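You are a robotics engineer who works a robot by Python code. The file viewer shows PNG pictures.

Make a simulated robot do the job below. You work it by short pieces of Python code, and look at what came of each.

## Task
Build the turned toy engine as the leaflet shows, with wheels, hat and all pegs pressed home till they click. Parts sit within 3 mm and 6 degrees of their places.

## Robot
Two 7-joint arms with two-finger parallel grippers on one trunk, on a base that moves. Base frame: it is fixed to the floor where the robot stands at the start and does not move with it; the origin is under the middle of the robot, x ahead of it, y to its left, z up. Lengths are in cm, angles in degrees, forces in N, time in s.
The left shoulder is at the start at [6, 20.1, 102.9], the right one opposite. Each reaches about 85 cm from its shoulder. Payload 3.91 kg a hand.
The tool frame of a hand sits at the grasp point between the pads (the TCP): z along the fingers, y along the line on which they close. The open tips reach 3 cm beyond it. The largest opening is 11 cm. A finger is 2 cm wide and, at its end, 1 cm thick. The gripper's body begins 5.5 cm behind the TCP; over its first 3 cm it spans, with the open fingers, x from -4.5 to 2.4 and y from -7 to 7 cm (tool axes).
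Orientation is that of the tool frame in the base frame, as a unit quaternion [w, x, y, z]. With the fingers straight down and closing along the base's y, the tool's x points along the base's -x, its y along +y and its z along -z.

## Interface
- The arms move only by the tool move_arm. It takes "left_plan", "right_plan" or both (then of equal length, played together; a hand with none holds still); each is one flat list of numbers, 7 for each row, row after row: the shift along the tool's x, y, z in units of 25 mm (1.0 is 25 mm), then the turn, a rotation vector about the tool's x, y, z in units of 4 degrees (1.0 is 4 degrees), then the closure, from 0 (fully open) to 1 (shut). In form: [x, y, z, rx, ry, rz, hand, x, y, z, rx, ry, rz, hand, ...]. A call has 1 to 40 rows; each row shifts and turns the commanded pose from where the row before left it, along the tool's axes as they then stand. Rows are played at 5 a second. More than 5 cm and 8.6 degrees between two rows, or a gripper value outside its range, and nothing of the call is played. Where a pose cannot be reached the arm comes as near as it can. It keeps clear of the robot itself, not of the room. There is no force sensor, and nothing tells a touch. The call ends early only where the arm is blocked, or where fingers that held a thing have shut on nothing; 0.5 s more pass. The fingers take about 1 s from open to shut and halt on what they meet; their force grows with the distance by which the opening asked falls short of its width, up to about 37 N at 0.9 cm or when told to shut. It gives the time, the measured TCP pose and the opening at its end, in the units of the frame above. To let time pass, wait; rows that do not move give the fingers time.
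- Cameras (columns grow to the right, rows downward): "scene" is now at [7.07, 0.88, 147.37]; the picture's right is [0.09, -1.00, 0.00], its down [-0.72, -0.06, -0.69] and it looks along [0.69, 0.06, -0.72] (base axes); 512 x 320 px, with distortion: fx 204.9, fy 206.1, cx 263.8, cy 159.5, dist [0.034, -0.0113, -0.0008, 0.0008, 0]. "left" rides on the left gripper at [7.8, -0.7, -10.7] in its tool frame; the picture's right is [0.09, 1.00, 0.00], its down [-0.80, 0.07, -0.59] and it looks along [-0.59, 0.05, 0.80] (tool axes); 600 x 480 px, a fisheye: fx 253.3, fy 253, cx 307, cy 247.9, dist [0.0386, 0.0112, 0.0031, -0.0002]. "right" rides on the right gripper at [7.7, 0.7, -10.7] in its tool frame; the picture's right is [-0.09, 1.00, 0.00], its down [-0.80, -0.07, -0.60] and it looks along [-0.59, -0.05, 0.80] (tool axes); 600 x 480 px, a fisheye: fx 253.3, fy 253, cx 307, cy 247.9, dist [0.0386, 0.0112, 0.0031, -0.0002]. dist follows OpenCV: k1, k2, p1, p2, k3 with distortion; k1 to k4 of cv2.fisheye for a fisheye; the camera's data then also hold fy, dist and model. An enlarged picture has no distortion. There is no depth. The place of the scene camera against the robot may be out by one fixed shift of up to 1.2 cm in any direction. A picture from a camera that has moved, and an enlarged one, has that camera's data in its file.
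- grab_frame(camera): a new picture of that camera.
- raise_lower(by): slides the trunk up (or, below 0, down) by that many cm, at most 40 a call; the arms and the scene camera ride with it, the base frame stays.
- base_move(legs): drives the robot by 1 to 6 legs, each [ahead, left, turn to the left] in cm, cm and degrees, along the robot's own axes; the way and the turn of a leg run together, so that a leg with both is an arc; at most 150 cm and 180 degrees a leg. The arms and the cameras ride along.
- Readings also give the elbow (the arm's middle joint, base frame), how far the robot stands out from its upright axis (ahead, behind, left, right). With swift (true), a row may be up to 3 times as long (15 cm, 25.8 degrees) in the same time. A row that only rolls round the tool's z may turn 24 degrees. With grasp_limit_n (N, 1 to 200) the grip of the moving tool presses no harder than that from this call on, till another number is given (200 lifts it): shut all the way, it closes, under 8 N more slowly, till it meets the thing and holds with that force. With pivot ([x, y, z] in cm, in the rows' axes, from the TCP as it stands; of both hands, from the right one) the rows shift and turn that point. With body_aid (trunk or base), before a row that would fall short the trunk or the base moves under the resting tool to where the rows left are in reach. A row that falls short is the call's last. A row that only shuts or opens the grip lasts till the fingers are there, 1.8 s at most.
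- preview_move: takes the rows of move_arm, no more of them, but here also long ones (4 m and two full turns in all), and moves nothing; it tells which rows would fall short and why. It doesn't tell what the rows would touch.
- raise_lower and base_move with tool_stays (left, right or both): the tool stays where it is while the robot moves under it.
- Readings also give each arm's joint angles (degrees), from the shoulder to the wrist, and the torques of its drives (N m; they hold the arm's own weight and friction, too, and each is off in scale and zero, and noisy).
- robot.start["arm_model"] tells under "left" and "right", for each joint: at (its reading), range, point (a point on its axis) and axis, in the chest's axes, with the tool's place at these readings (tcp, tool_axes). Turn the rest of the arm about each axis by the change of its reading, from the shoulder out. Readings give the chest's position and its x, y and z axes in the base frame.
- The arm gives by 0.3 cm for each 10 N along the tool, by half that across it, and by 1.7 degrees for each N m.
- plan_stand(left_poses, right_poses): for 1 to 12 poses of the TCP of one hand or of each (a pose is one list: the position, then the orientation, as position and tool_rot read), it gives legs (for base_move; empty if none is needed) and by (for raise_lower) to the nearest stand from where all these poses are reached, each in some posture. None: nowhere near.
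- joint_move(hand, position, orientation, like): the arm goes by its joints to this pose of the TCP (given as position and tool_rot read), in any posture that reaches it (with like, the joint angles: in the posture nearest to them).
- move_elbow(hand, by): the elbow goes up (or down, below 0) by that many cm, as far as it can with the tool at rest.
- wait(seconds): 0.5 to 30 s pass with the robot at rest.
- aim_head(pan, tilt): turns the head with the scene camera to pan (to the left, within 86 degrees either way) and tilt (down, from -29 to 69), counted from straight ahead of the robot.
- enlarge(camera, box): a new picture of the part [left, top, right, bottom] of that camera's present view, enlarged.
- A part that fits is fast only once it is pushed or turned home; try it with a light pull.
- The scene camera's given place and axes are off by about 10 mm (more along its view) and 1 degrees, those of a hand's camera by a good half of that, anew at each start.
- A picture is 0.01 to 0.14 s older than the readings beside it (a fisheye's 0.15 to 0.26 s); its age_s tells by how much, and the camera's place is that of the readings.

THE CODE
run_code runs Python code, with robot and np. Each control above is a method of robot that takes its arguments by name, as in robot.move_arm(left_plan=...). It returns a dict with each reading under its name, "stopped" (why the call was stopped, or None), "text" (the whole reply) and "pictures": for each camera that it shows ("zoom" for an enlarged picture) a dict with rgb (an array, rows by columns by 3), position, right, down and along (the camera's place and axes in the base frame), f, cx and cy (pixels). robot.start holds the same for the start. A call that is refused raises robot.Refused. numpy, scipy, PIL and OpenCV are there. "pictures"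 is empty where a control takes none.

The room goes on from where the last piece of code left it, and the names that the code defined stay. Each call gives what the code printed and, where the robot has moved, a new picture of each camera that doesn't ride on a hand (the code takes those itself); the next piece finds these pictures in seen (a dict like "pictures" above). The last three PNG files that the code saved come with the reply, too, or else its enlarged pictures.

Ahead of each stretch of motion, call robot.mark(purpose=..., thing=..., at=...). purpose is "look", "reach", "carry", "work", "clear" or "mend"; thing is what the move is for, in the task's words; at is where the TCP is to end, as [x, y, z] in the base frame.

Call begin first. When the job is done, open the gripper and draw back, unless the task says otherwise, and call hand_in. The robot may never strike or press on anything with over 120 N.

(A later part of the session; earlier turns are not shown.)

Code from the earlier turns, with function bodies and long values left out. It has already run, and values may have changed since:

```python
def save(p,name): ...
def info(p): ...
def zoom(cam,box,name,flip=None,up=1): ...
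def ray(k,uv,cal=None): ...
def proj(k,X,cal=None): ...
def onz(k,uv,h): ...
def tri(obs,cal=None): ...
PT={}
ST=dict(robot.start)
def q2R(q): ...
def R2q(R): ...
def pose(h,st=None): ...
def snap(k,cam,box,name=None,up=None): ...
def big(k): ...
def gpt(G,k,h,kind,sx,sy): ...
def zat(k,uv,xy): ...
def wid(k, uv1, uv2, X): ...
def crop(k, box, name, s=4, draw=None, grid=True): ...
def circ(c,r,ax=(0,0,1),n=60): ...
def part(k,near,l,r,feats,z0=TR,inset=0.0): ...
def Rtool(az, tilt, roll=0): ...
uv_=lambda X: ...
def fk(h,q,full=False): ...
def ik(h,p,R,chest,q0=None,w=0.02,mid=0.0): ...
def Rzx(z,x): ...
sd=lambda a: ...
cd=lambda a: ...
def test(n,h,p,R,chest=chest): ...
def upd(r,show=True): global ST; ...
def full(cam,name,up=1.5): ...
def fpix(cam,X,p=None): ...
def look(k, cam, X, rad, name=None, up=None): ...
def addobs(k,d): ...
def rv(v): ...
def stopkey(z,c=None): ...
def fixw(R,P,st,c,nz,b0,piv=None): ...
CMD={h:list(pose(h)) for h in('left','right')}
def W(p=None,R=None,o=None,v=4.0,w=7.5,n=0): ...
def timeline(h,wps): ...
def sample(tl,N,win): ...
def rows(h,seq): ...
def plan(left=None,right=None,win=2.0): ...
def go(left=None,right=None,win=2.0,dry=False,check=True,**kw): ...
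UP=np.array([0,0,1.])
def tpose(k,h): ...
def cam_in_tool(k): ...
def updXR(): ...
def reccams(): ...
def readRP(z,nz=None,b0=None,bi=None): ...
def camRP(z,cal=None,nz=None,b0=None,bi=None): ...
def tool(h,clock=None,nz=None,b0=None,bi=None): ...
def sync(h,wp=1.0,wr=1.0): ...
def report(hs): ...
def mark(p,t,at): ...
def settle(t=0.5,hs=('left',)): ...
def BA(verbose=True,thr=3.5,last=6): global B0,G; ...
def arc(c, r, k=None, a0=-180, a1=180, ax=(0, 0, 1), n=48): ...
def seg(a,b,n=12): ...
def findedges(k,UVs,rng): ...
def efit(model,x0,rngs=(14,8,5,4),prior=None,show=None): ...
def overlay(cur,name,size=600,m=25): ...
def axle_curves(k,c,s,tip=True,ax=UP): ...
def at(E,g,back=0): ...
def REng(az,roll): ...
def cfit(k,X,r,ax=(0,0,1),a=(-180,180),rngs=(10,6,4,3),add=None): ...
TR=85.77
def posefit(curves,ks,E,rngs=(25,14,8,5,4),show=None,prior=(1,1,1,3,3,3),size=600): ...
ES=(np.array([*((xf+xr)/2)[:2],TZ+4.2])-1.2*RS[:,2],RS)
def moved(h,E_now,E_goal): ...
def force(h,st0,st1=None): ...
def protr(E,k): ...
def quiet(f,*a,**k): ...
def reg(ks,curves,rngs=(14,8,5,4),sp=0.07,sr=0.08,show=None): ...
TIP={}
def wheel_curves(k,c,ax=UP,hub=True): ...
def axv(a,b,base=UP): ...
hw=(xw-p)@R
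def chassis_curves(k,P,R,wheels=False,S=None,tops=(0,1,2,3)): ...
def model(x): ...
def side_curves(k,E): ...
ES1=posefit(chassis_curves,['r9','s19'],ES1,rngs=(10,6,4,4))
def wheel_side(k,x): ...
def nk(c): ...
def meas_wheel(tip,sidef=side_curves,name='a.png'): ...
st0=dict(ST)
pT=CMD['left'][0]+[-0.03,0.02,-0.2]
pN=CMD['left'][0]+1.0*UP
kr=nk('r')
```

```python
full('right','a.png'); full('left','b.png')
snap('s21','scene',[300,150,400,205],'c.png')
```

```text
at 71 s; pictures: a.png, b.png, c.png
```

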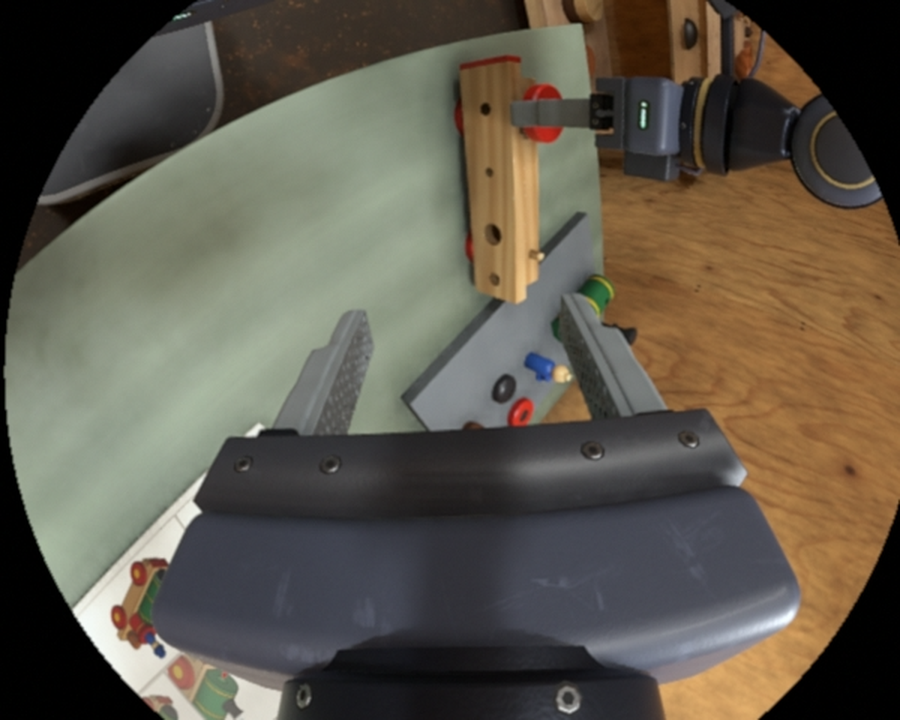

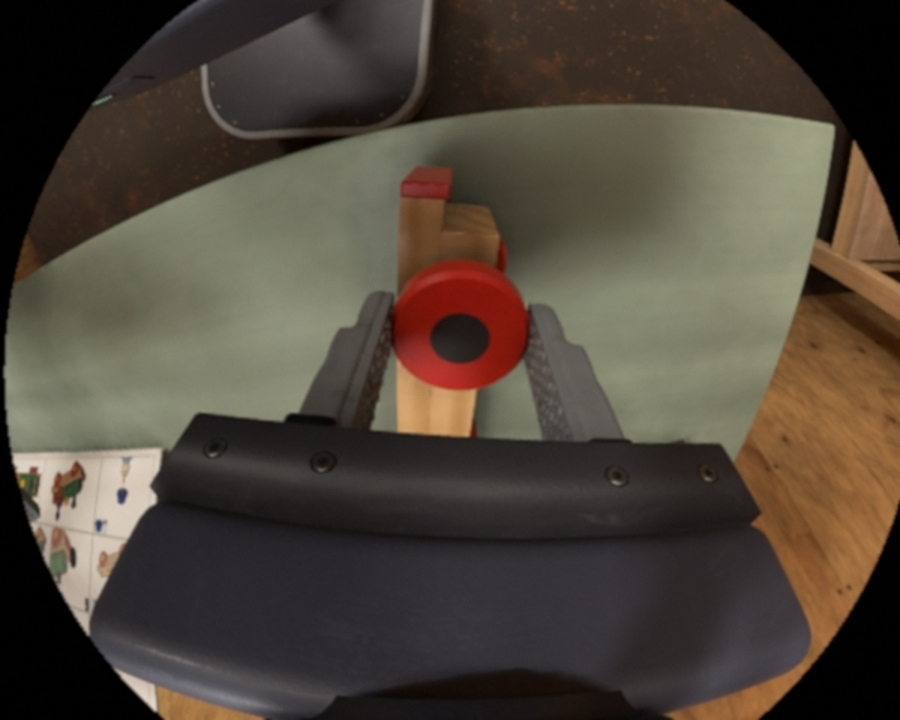

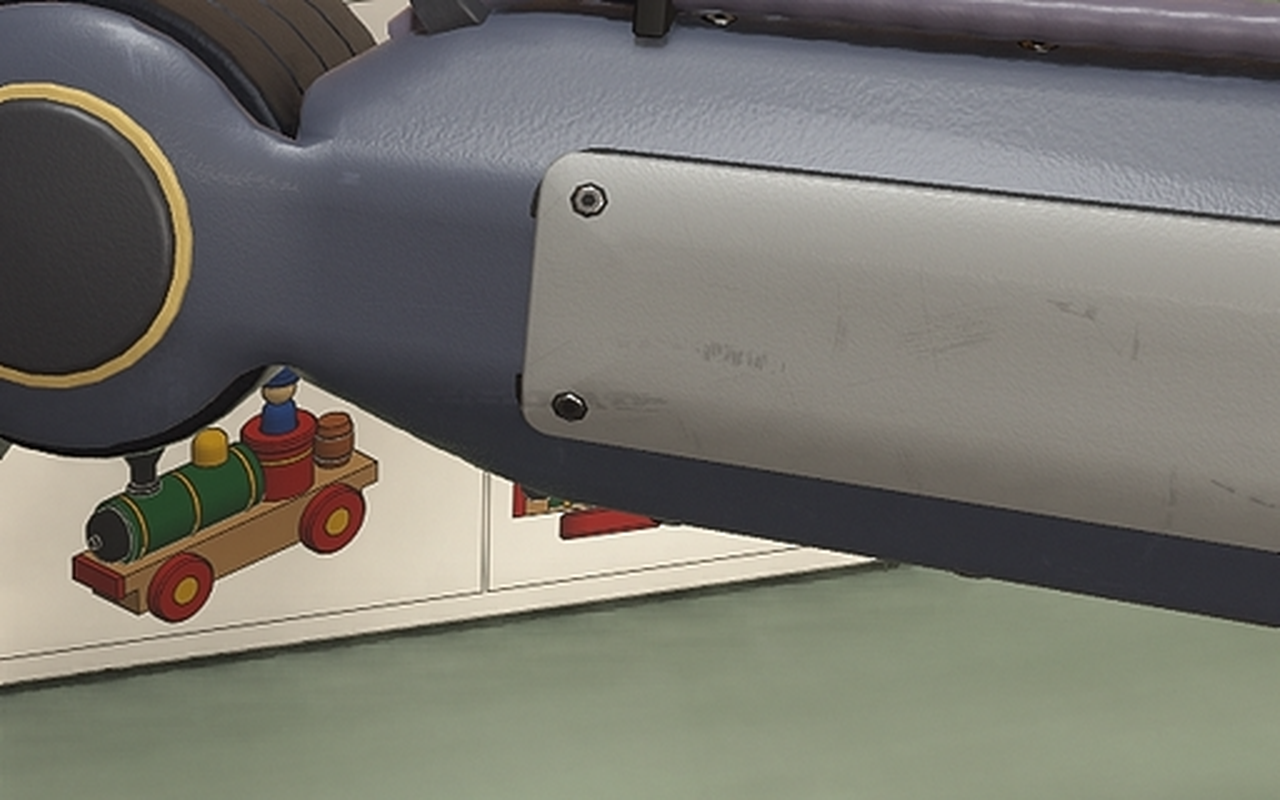

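```python
# pN: wheel just bottomed, no load
mark('work','plain wheel',pN)
go(left=[W(pN+1.5*UP,v=0.6)],win=1)
go(left=[W(pN+0.2*UP,v=0.4),W(pN-0.9*UP,v=0.3)],win=1); settle(); print(force('left',st0))
hw=hw-[0,0,0.2]
d=meas_wheel(TIP['f'],name='b.png')
mark('work','light pull on the plain wheel',pN+0.5*UP)
go(left=[W(pN+0.5*UP,v=0.5)],win=1); settle(); print(force('left',st0))
kr=nk('r'); look(kr,'right',ES[0]+1*UP,12,'a.png')
E=posefit(chassis_curves,[kr],ES1)
```

```text
rows 3 chest [19.73, -21.04, 103.0]
left t 71.6 cmd [48.084 10.256 95.504] err [-0.03  0.03 -0.04] camerr [0.03 0.02 0.03] rot [ 0.19  0.17 -0.23] open 5.09 
   q [2.5, -4.8, -11.9, 128.8, -25.8, 53.7, 0.8] tau [-1.64, -3.4, 0.93, -4.94, 0.03, 0.07, -0.1]
rows 8 chest [19.55, -21.19, 103.12]
left t 73.4 cmd [48.084 10.256 93.104] err [-0.07  0.08  0.79] camerr [-0.06 -0.08  0.8 ] rot [-0.14 -0.   -0.14] open 5.09 
   q [3.5, -2.4, -13.0, 130.1, -26.2, 49.4, 0.3] tau [0.89, 1.6, -1.36, -0.48, -0.38, -0.69, -0.02]
left t 73.9 cmd [48.084 10.256 93.104] err [-0.06  0.1   0.79] camerr [-0.05 -0.06  0.81] rot [-0.18  0.   -0.16] open 5.09 
   q [3.6, -2.4, -13.1, 130.0, -26.1, 49.4, 0.1] tau [0.26, 0.68, -0.99, -0.56, -0.43, -0.49, 0.0]
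[  2.6   2.1 -24.4]
reg ['l109'] fit [-0.033  0.1   -0.018  0.362  0.325 -0.134] sd [0.012 0.027 0.015 0.103 0.046 0.027] n 123 / 126 med 0.32 inl 0.94
fit [47.934 10.348 91.047] sd [0.005 0.003 0.011] n 103 / 104 med 0.48 inl 0.99
fit [47.923 10.348 91.071] sd [0.003 0.002 0.006] n 143 / 144 med 0.50 inl 0.98
need [-0.026 -0.016  0.991]
rows 4 chest [19.57, -20.93, 102.93]
left t 75.1 cmd [48.084 10.256 94.504] err [-0.04  0.21  0.06] camerr [-0.    0.04 -0.08] rot [ 0.1   0.27 -0.08] open 5.09 
   q [3.1, -3.3, -12.5, 129.5, -26.2, 51.2, 0.6] tau [-1.23, -3.97, 1.09, -4.37, 0.01, -0.12, -0.09]
left t 75.6 cmd [48.084 10.256 94.504] err [-0.04  0.21  0.06] camerr [ 0.    0.04 -0.09] rot [ 0.09  0.25 -0.07] open 5.09 
   q [3.1, -3.3, -12.5, 129.6, -26.2, 51.2, 0.6] tau [-1.51, -3.59, 0.98, -4.86, -0.04, -0.09, -0.03]
[ 0.7  0.  -0.7]
fit [ 0.024 -0.147  0.098 -0.01  -0.041 -0.028] sd [0.004 0.012 0.012 0.089 0.074 0.087] n 324 / 358 med 0.50 inl 0.89
at 76 s; pictures: scene, b.png, a.png
```

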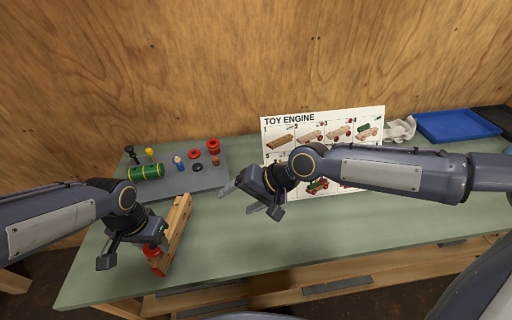

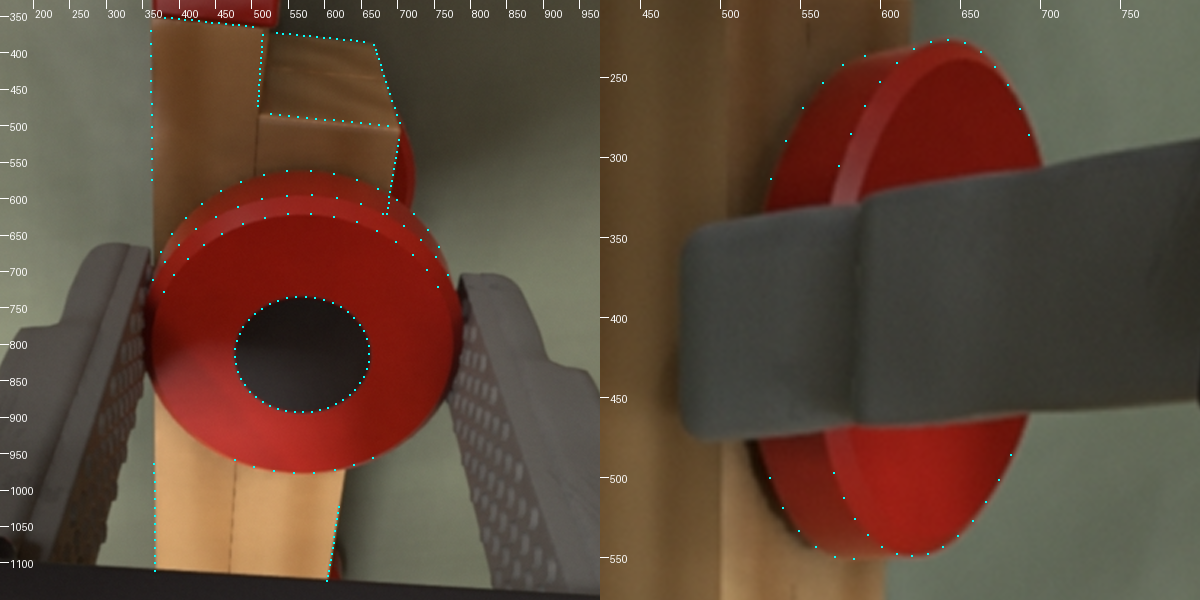

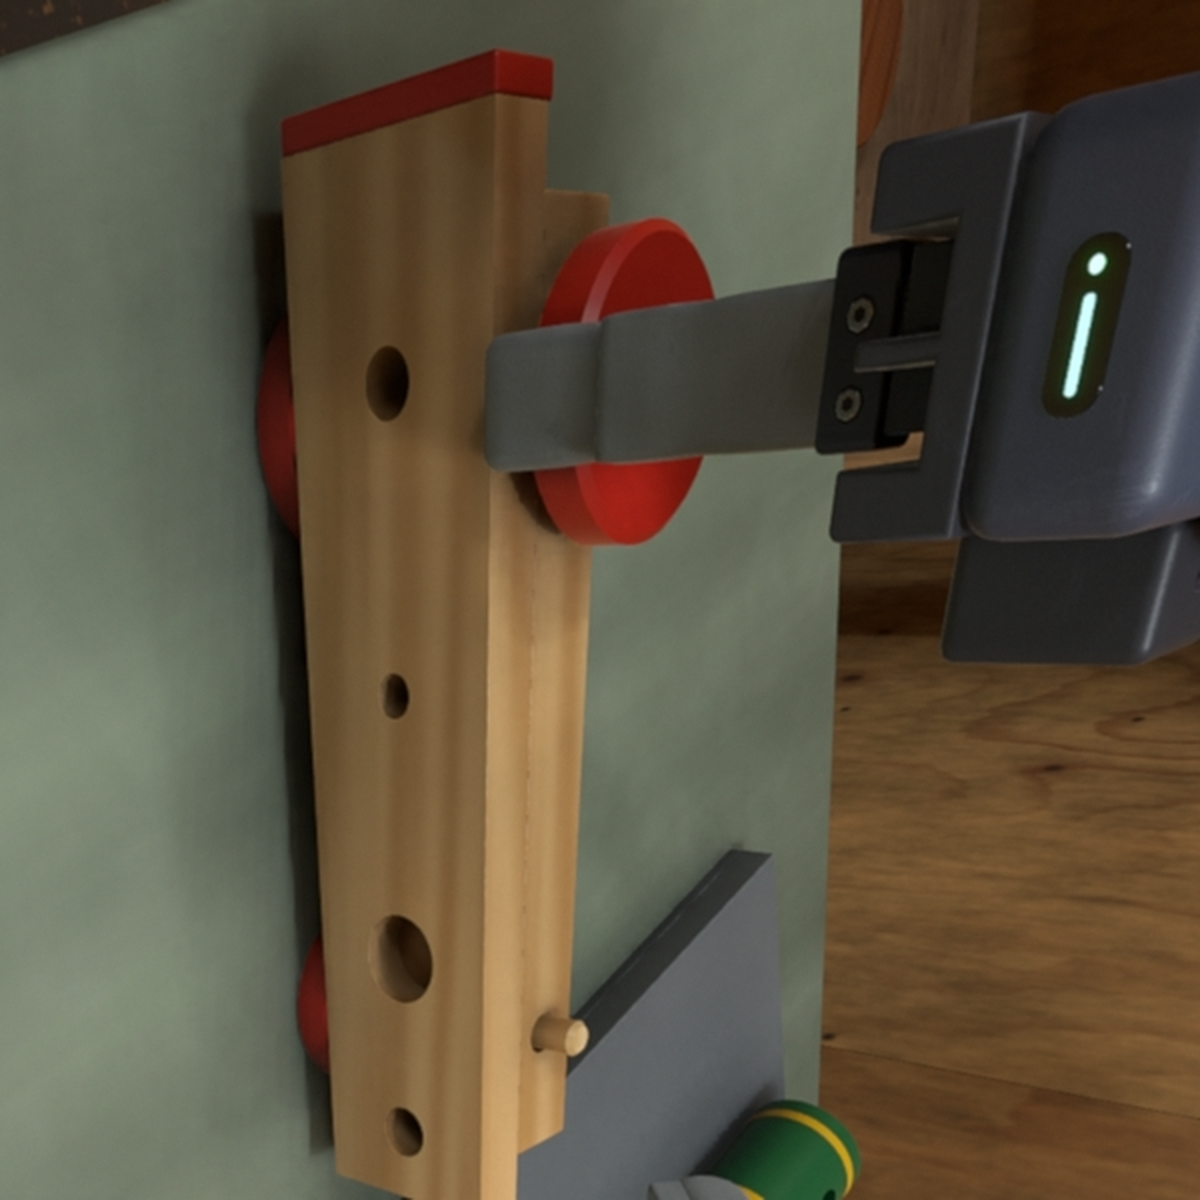

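```python
mark('work','plain wheel',pN)
go(left=[W(pN+1.4*UP,v=0.6),W(pN-0.1*UP,v=0.5)],win=1)
go(left=[W(o=6.0)],win=0.9)
pP=pN+1.45*UP   # tips on the hub
mark('work','press the plain wheel home',pP)
go(left=[W(pP+0.7*UP,v=1.5)],win=1)
go(left=[W(o=1.3)],win=0.9)
go(left=[W(pP,v=0.6),W(pP-1.7*UP,v=0.35)],win=1); settle(); print(force('left',st0))
kr=nk('r'); look(kr,'right',ES[0]+1*UP,12,'a.png'); reg(kr,lambda k:chassis_curves(k,*ES1))
x=efit(lambda x:wheel_side(kr,np.array([x[0],10.35,x[1]])),[47.92,91.0])
```

```text
rows 6 chest [19.57, -20.93, 102.93]
left t 77.1 cmd [48.084 10.256 93.904] err [-0.19 -0.02  0.11] camerr [-0.15  0.16  0.01] rot [ 0.05 -0.03 -0.18] open 5.09 
   q [3.4, -2.7, -12.8, 130.2, -26.5, 49.8, 0.8] tau [-1.13, -3.78, 0.84, -3.93, 0.12, -0.05, -0.09]
rows 1 chest [19.58, -20.93, 102.93]
left t 77.8 cmd [48.084 10.256 93.904] err [-0.03  0.14 -0.02] camerr [-0.1   0.02 -0.02] rot [ 0.01  0.02 -0.14] open 5.98 
   q [3.5, -2.6, -12.9, 130.2, -26.4, 49.6, 0.6] tau [-1.01, -3.31, 0.88, -4.22, -0.12, -0.06, -0.1]
rows 3 chest [19.57, -20.93, 102.93]
left t 78.7 cmd [48.084 10.256 96.154] err [-0.26  0.09 -0.02] camerr [-0.1  -0.01  0.04] rot [ 0.07  0.07 -0.09] open 5.98 
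   q [2.5, -6.0, -11.6, 128.4, -25.5, 55.2, 0.3] tau [-1.33, -2.68, 1.14, -5.28, 0.04, 0.06, -0.1]
rows 1 chest [19.58, -20.92, 102.93]
left t 79.7 cmd [48.084 10.256 96.154] err [-0.24 -0.    0.04] camerr [-0.21 -0.02 -0.03] rot [-0.08  0.21 -0.09] open 1.31 
   q [2.5, -5.8, -11.6, 128.3, -25.4, 55.2, 0.3] tau [-1.1, -3.4, 1.3, -4.74, -0.07, -0.03, -0.05]
rows 8 chest [19.37, -21.1, 102.98]
left t 81.5 cmd [48.084 10.256 93.754] err [-0.1   0.04  1.81] camerr [-0.04  0.03  1.83] rot [ 0.38  0.01 -0.08] open 1.32 
   q [2.8, -4.3, -11.9, 128.5, -25.8, 53.2, 0.6] tau [0.36, 6.76, -1.28, 5.51, 0.61, -1.62, 0.01]
left t 82.0 cmd [48.084 10.256 93.754] err [-0.09  0.03  1.81] camerr [-0.03  0.02  1.84] rot [ 0.4  -0.02 -0.1 ] open 1.32 
   q [2.8, -4.4, -11.9, 128.6, -25.9, 53.3, 0.7] tau [0.99, 6.36, -1.62, 4.96, 0.66, -1.42, -0.06]
[  7.   -3.9 -50.1]
reg ['r111'] fit [ 0.003  0.118 -0.055 -0.002  0.141 -0.179] sd [0.018 0.014 0.013 0.02  0.024 0.025] n 340 / 358 med 0.51 inl 0.84
fit [47.919 91.091] sd [0.008 0.008] n 40 / 40 med 0.77 inl 0.90
at 82 s; pictures: scene, a.png
```

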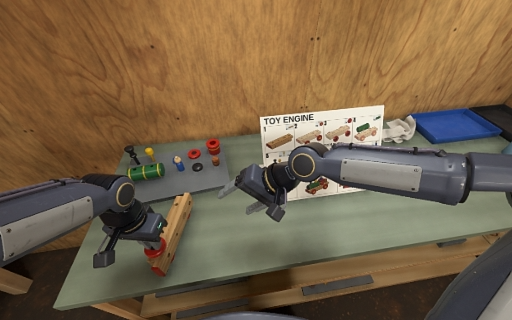

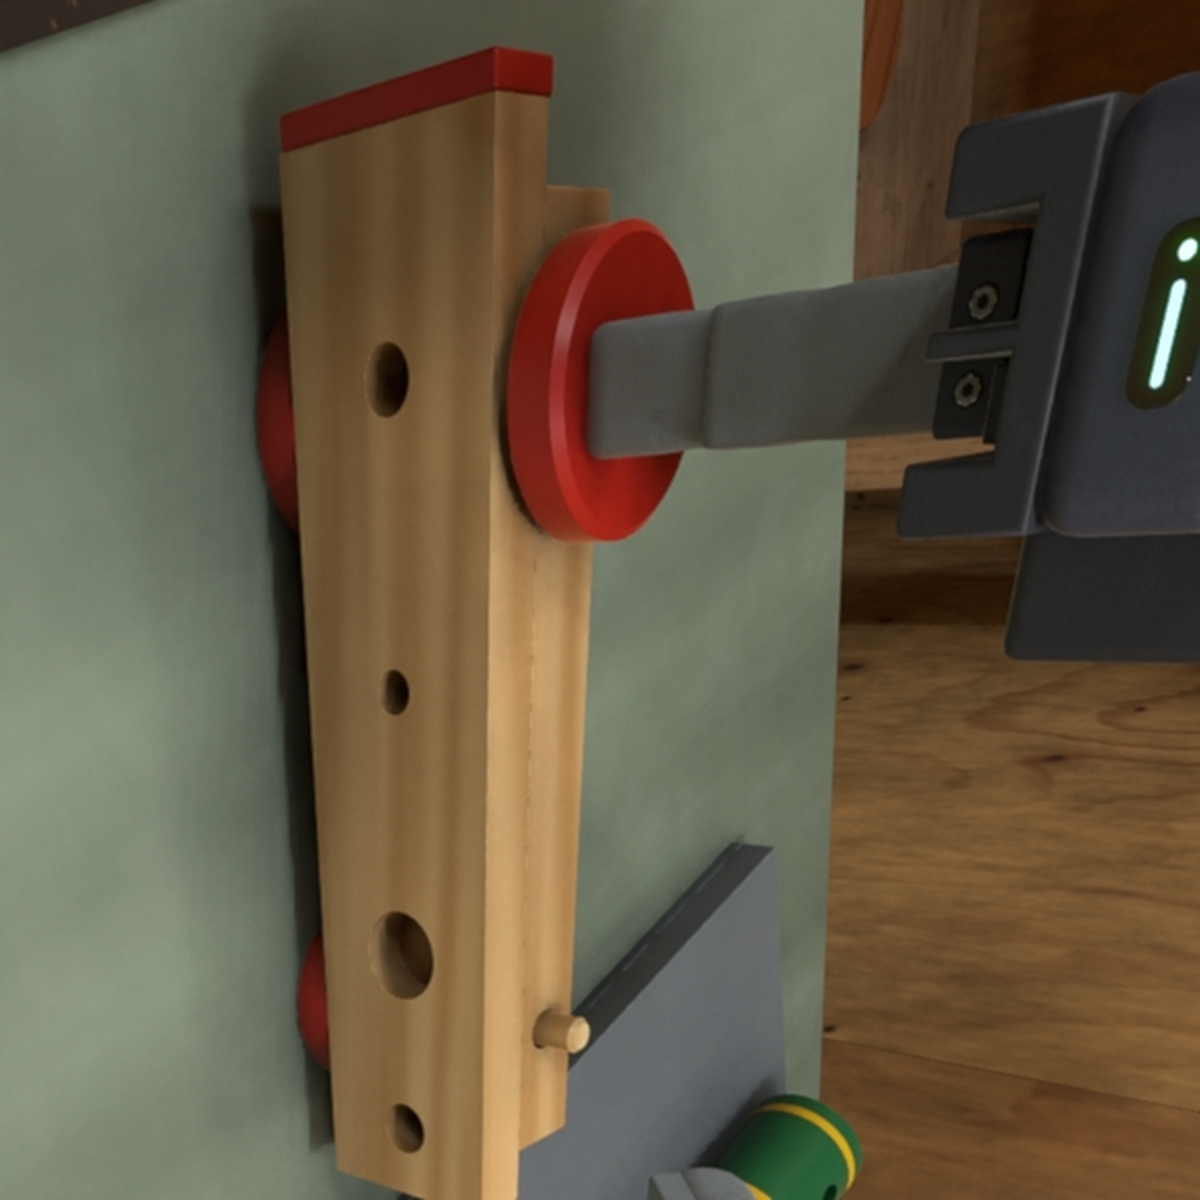

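```python
pG=pN+0.4*UP
mark('work','light pull on the plain wheel',pG+0.5*UP)
go(left=[W(pP+0.6*UP,v=0.8)],win=1)
go(left=[W(o=6.2)],win=0.9)
go(left=[W(pG,v=1.0)],win=1)
go(left=[W(o=0)],win=0.9)
go(left=[W(pG+0.5*UP,v=0.3)],win=1); settle(); print(force('left',st0))
kr=nk('r'); look(kr,'right',ES[0]+1*UP,12,'a.png')
E=posefit(chassis_curves,[kr],ES1)
```

```text
rows 4 chest [19.59, -21.06, 103.04]
left t 83.3 cmd [48.084 10.256 96.054] err [0.05 0.18 0.02] camerr [ 0.16  0.19 -0.06] rot [ 0.08  0.17 -0.12] open 1.31 
   q [2.6, -5.4, -11.6, 128.0, -25.5, 55.0, 0.4] tau [-1.53, -3.61, 1.37, -4.51, -0.16, -0.08, -0.05]
rows 1 chest [19.57, -21.05, 103.05]
left t 84.4 cmd [48.084 10.256 96.054] err [0.03 0.15 0.06] camerr [ 0.14  0.16 -0.02] rot [ 0.04  0.23 -0.14] open 6.2 
   q [2.6, -5.4, -11.5, 128.0, -25.4, 55.2, 0.4] tau [-1.17, -3.3, 0.94, -4.43, -0.06, -0.01, -0.02]
rows 3 chest [19.58, -21.06, 103.05]
left t 85.4 cmd [48.084 10.256 94.404] err [-0.12 -0.04 -0.01] camerr [-0.21 -0.18  0.13] rot [ 0.07  0.3  -0.1 ] open 6.2 
   q [3.2, -3.3, -12.2, 129.8, -26.2, 51.2, 1.0] tau [-0.82, -3.33, 0.93, -4.45, -0.06, -0.03, -0.09]
rows 1 chest [19.57, -21.06, 103.05]
left t 86.9 cmd [48.084 10.256 94.404] err [-0.1   0.01 -0.01] camerr [-0.04 -0.14 -0.01] rot [-0.17 -0.06 -0.2 ] open 5.07 
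   q [3.3, -3.5, -12.4, 129.9, -26.0, 50.8, 0.5] tau [-1.1, -3.62, 1.05, -4.33, -0.09, -0.02, -0.06]
rows 3 chest [19.58, -21.05, 103.04]
left t 87.7 cmd [48.084 10.256 94.904] err [-0.12  0.13 -0.16] camerr [-0.08 -0.08 -0.15] rot [ 0.1  -0.   -0.21] open 5.07 
   q [3.2, -3.9, -12.2, 129.5, -26.0, 51.7, 0.6] tau [-1.97, -3.74, 1.54, -5.31, -0.03, 0.11, -0.01]
left t 88.2 cmd [48.084 10.256 94.904] err [-0.11  0.13 -0.16] camerr [-0.07 -0.08 -0.15] rot [ 0.1   0.04 -0.2 ] open 5.07 
   q [3.2, -3.8, -12.1, 129.5, -26.0, 51.7, 0.6] tau [-1.6, -4.02, 1.13, -5.29, -0.04, -0.09, -0.04]
[0.7 0.1 1.2]
fit [ 0.047 -0.148  0.313  0.611  1.161  0.042] sd [0.004 0.012 0.012 0.091 0.076 0.09 ] n 324 / 358 med 0.51 inl 0.86
at 88 s; pictures: scene, a.png
```

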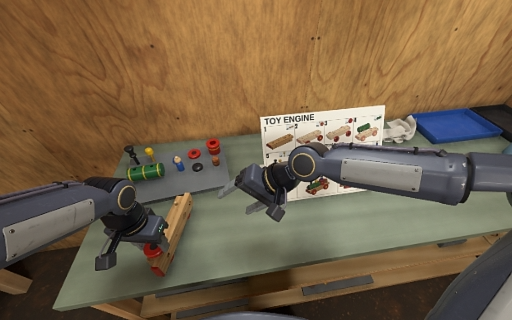

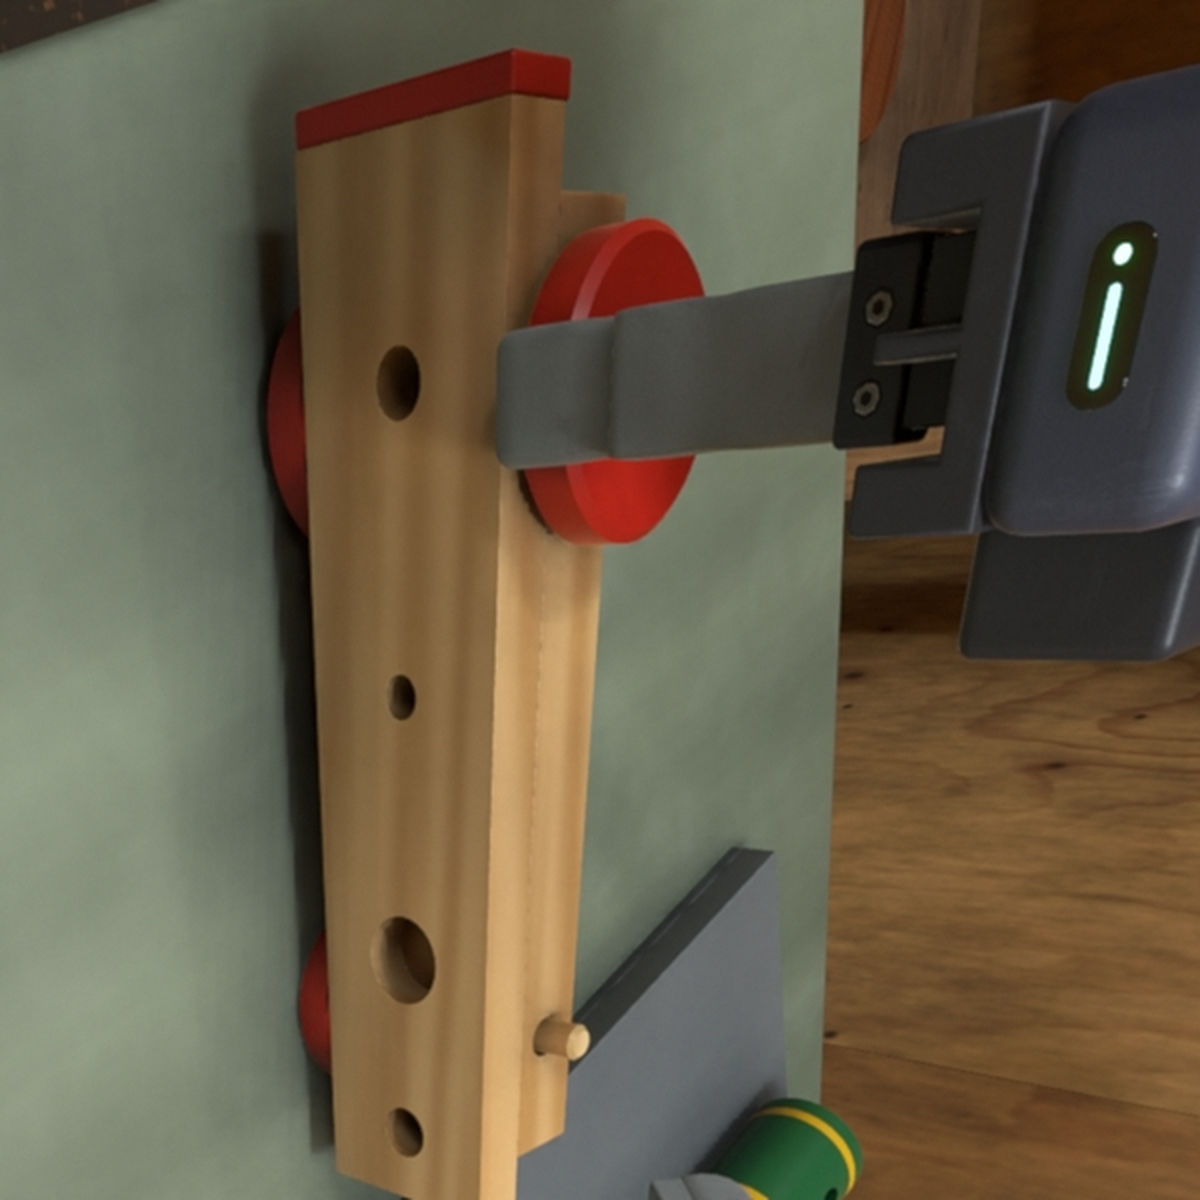

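```python
mark('clear','plain wheel',pG+2*UP)
go(left=[W(pG-0.05*UP,v=0.3)],win=1)
go(left=[W(o=6.2)],win=0.9)
pC=np.array([TIP['r'][0]+0.08,TIP['r'][1]-0.05,ES1[0][2]+2.8+3.0+0.08])
mark('work','press the chassis home on the rear axle',pC)
go(left=[W(pG+2.4*UP,v=1.6),W([pC[0],pC[1],pG[2]+2.4],o=2.0,v=3),W(pC+1.6*UP,v=1)])
settle()
kr,kl,ks=nk('r'),nk('l'),nk('s'); look(kr,'right',ES[0]+1*UP,12,'a.png'); look(kl,'left',TIP['r'],5,'b.png'); look(ks,'scene',ES[0]+2*UP,11,'c.png')
ES2=posefit(lambda k,P,R:chassis_curves(k,P,R,wheels=True),[kr,ks],ES1)
print(onz(kl,proj(kl,TIP['r']),92.0),proj(kl,TIP['r']))
```

```text
rows 3 chest [19.57, -21.06, 103.06]
left t 89.0 cmd [48.084 10.256 94.354] err [0.01 0.03 0.03] camerr [ 0.09 -0.04  0.14] rot [-0.17 -0.2  -0.2 ] open 5.07 
   q [3.4, -3.4, -12.4, 129.7, -25.9, 50.7, 0.4] tau [-1.06, -3.92, 0.88, -3.94, -0.17, 0.09, 0.0]
rows 1 chest [19.58, -21.06, 103.05]
left t 90.0 cmd [48.084 10.256 94.354] err [-0.11  0.11  0.01] camerr [ 0.01 -0.01  0.14] rot [-0.09  0.02 -0.07] open 6.17 
   q [3.4, -3.2, -12.3, 129.7, -26.1, 50.7, 0.6] tau [-1.57, -3.44, 1.14, -4.64, -0.09, 0.05, -0.01]
rows 10 chest [19.63, -21.06, 103.05]
left t 92.3 cmd [61.554 10.195 95.532] err [-0.03  0.09 -0.08] camerr [-0.05 -0.04 -0.2 ] rot [-0.12 -0.14 -0.12] open 1.98 
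   q [1.8, 16.5, -9.4, 105.1, -20.5, 56.3, 0.5] tau [-3.32, -8.91, 0.87, -4.88, -0.18, -0.09, -0.01]
left t 92.8 cmd [61.554 10.195 95.532] err [-0.05  0.09 -0.07] camerr [-0.06 -0.04 -0.18] rot [-0.1  -0.19 -0.14] open 1.98 
   q [1.8, 16.4, -9.4, 105.2, -20.5, 56.2, 0.5] tau [-3.58, -9.01, 0.86, -5.04, -0.05, 0.02, -0.03]
fit [ 0.143 -0.06   0.039  0.055  0.002  0.227] sd [0.006 0.005 0.008 0.071 0.05  0.04 ] n 559 / 596 med 0.60 inl 0.85
[61.463 10.244 92.   ] [601.032 638.265]
at 93 s; pictures: scene, a.png, b.png, c.png
```

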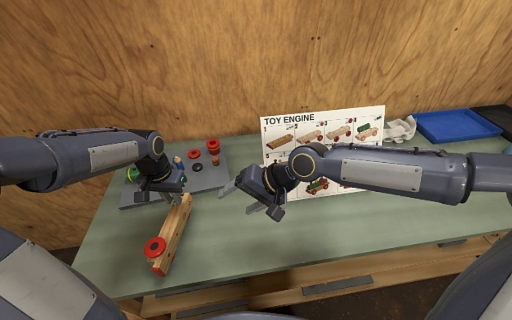

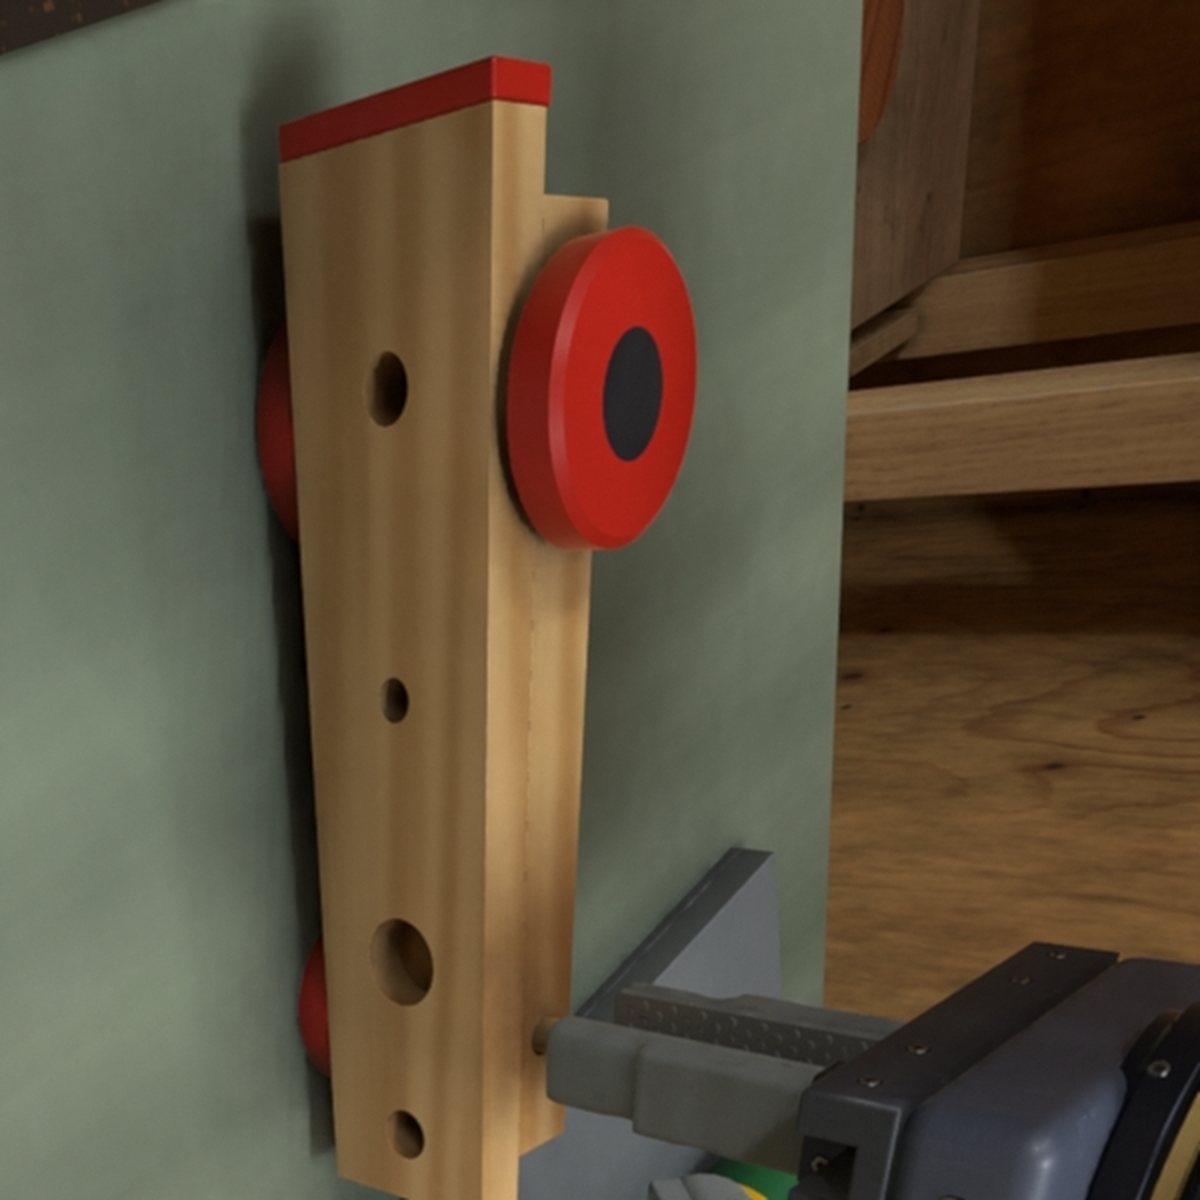

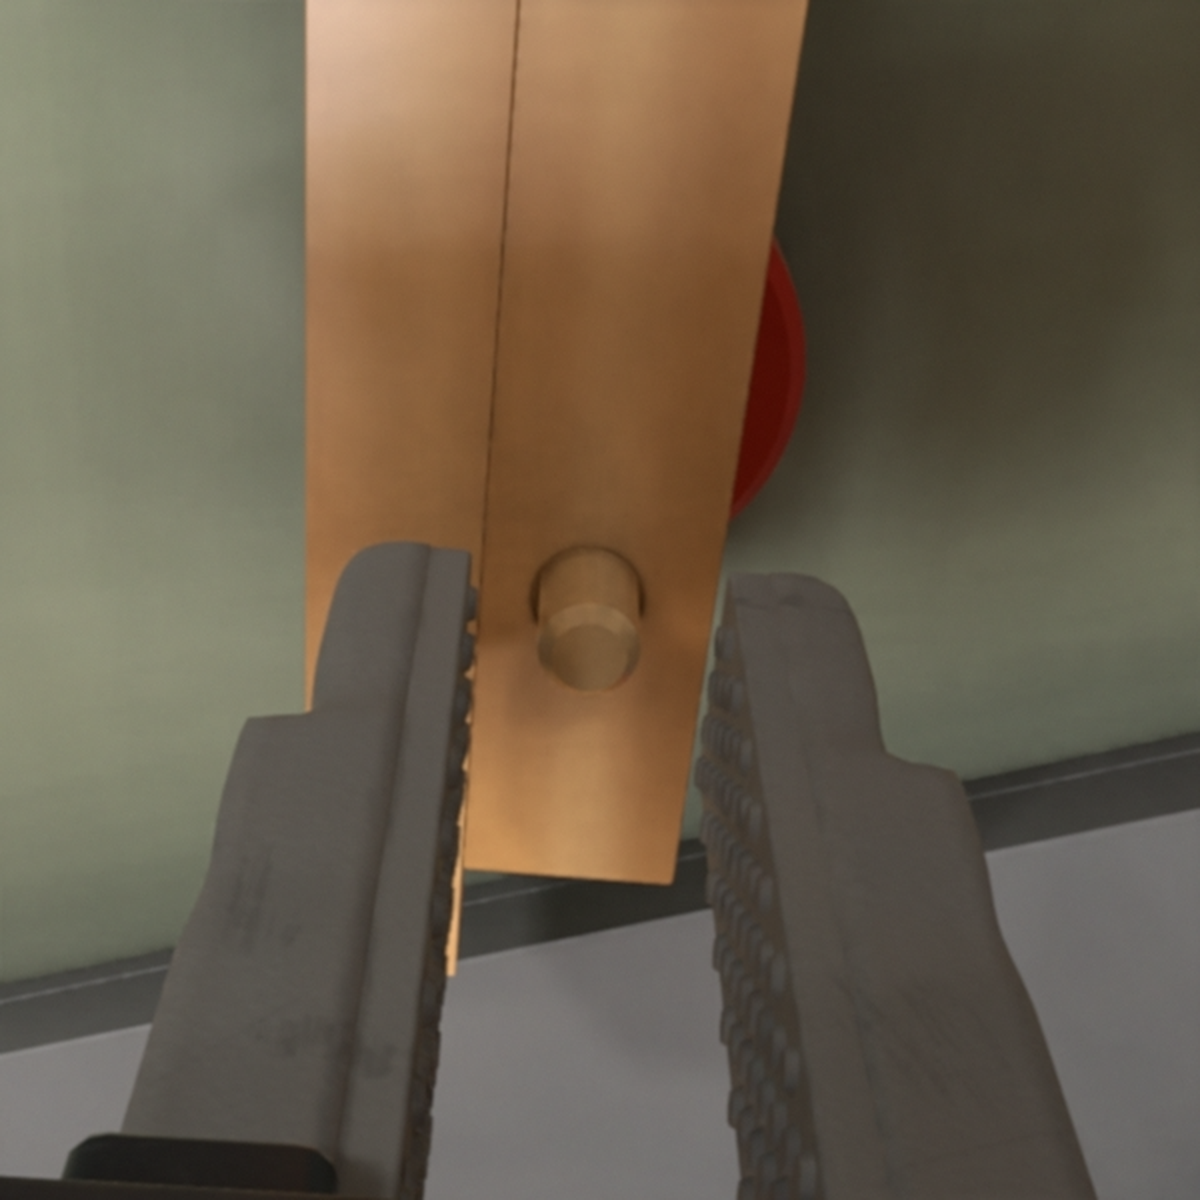

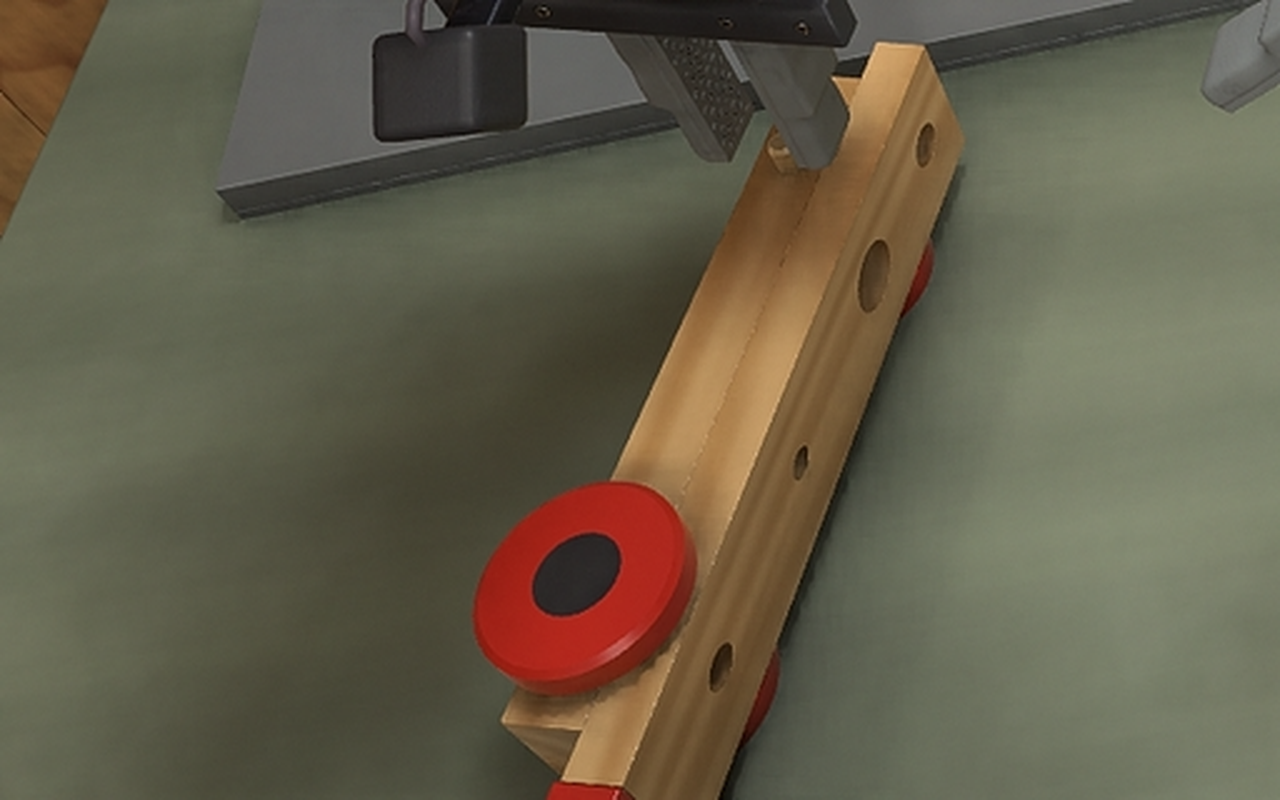

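```python
TIPr=onz(kl,(589,657),92.02); print(TIPr,(TIPr-ES2[0])@ES2[1]); kl_tip=kl
st0=dict(ST); pC=pC+[0.08,-0.08,0]
mark('work','press the chassis home on the rear axle',pC)
go(left=[W(pC,o=1.55,v=0.6),W(pC-1.8*UP,v=0.35)],win=1); print(force('left',st0))
RA=Rtool(-10,12)
gA=np.array([*PT['wAhub'][:2],TR+0.42])-3*RA[:,2]+[0.1,0,0]
wl=[W(pC+0.3*UP,v=1),W(pC+2.2*UP,v=2),W([74,12,98.0],RA,6.8),W([gA[0]-1.5,gA[1],97.8]),W(gA+5*UP,v=2.5),W(gA+1.6*UP,v=1.5)]
go(left=wl,dry=True)
```

```text
[61.644 10.154 92.02 ] [-6.841 -3.946  1.245]
rows 9 chest [19.37, -21.3, 102.95]
left t 94.8 cmd [61.634 10.115 92.132] err [ 0.08 -0.07  1.86] camerr [-0.01 -0.1   1.91] rot [ 0.09  0.03 -0.12] open 1.56 
   q [2.5, 18.9, -9.7, 105.3, -20.7, 53.7, 0.5] tau [0.82, 5.4, -1.51, 3.02, 0.23, -1.54, -0.07]
[  7.5  -1.3 -44.3]
rows 16 every row is in reach
at 95 s; pictures: scene
```

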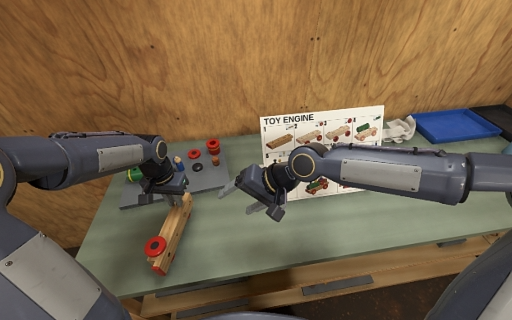

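```python
mark('reach','second plain wheel',gA)
go(left=wl); settle()
kr,kl,ks=nk('r'),nk('l'),nk('s'); look(kr,'right',ES[0]+1*UP,12,'a.png'); look(kl,'left',PT['wAhub']-[1.5,1.5,0],8.5,'b.png'); look(ks,'scene',ES[0]+2*UP,11)
print(kr,kl,ks)
k2=nk('l'); look(k2,'left',[82,31,90],8,'c.png')
C,_=cfit(kl,PT['wAhub'],1.07,rngs=(25,10,5,3)); print(C,PT['wAhub'],tool('left')[0])
```

```text
rows 16 chest [19.72, -21.05, 103.02]
left t 98.5 cmd [88.234 14.407 90.724] err [-0.07  0.11 -0.05] camerr [ 0.02  0.04 -0.16] rot [ 0.32 -0.14 -0.26] open 6.82 
   q [10.9, 57.7, -3.5, 41.7, -12.9, 65.1, -20.7] tau [-7.19, -18.89, 0.6, -5.8, 0.01, -0.24, 0.0]
left t 99.0 cmd [88.234 14.407 90.724] err [-0.07  0.1  -0.03] camerr [ 0.02  0.02 -0.13] rot [ 0.32 -0.14 -0.28] open 6.82 
   q [10.9, 57.7, -3.5, 41.7, -12.9, 65.1, -20.7] tau [-7.08, -18.75, 0.83, -6.42, 0.05, -0.22, -0.01]
r116 l117 s118
l117 None [762.5 781. ] shift [-1.4  1.2] r 1.069 48 / 48 med 0.00 inl 1.00
[88.774 14.271 87.197] [88.748 14.299 87.197] [88.252 14.432 90.59 ]
at 99 s; pictures: scene, a.png, b.png, c.png
```

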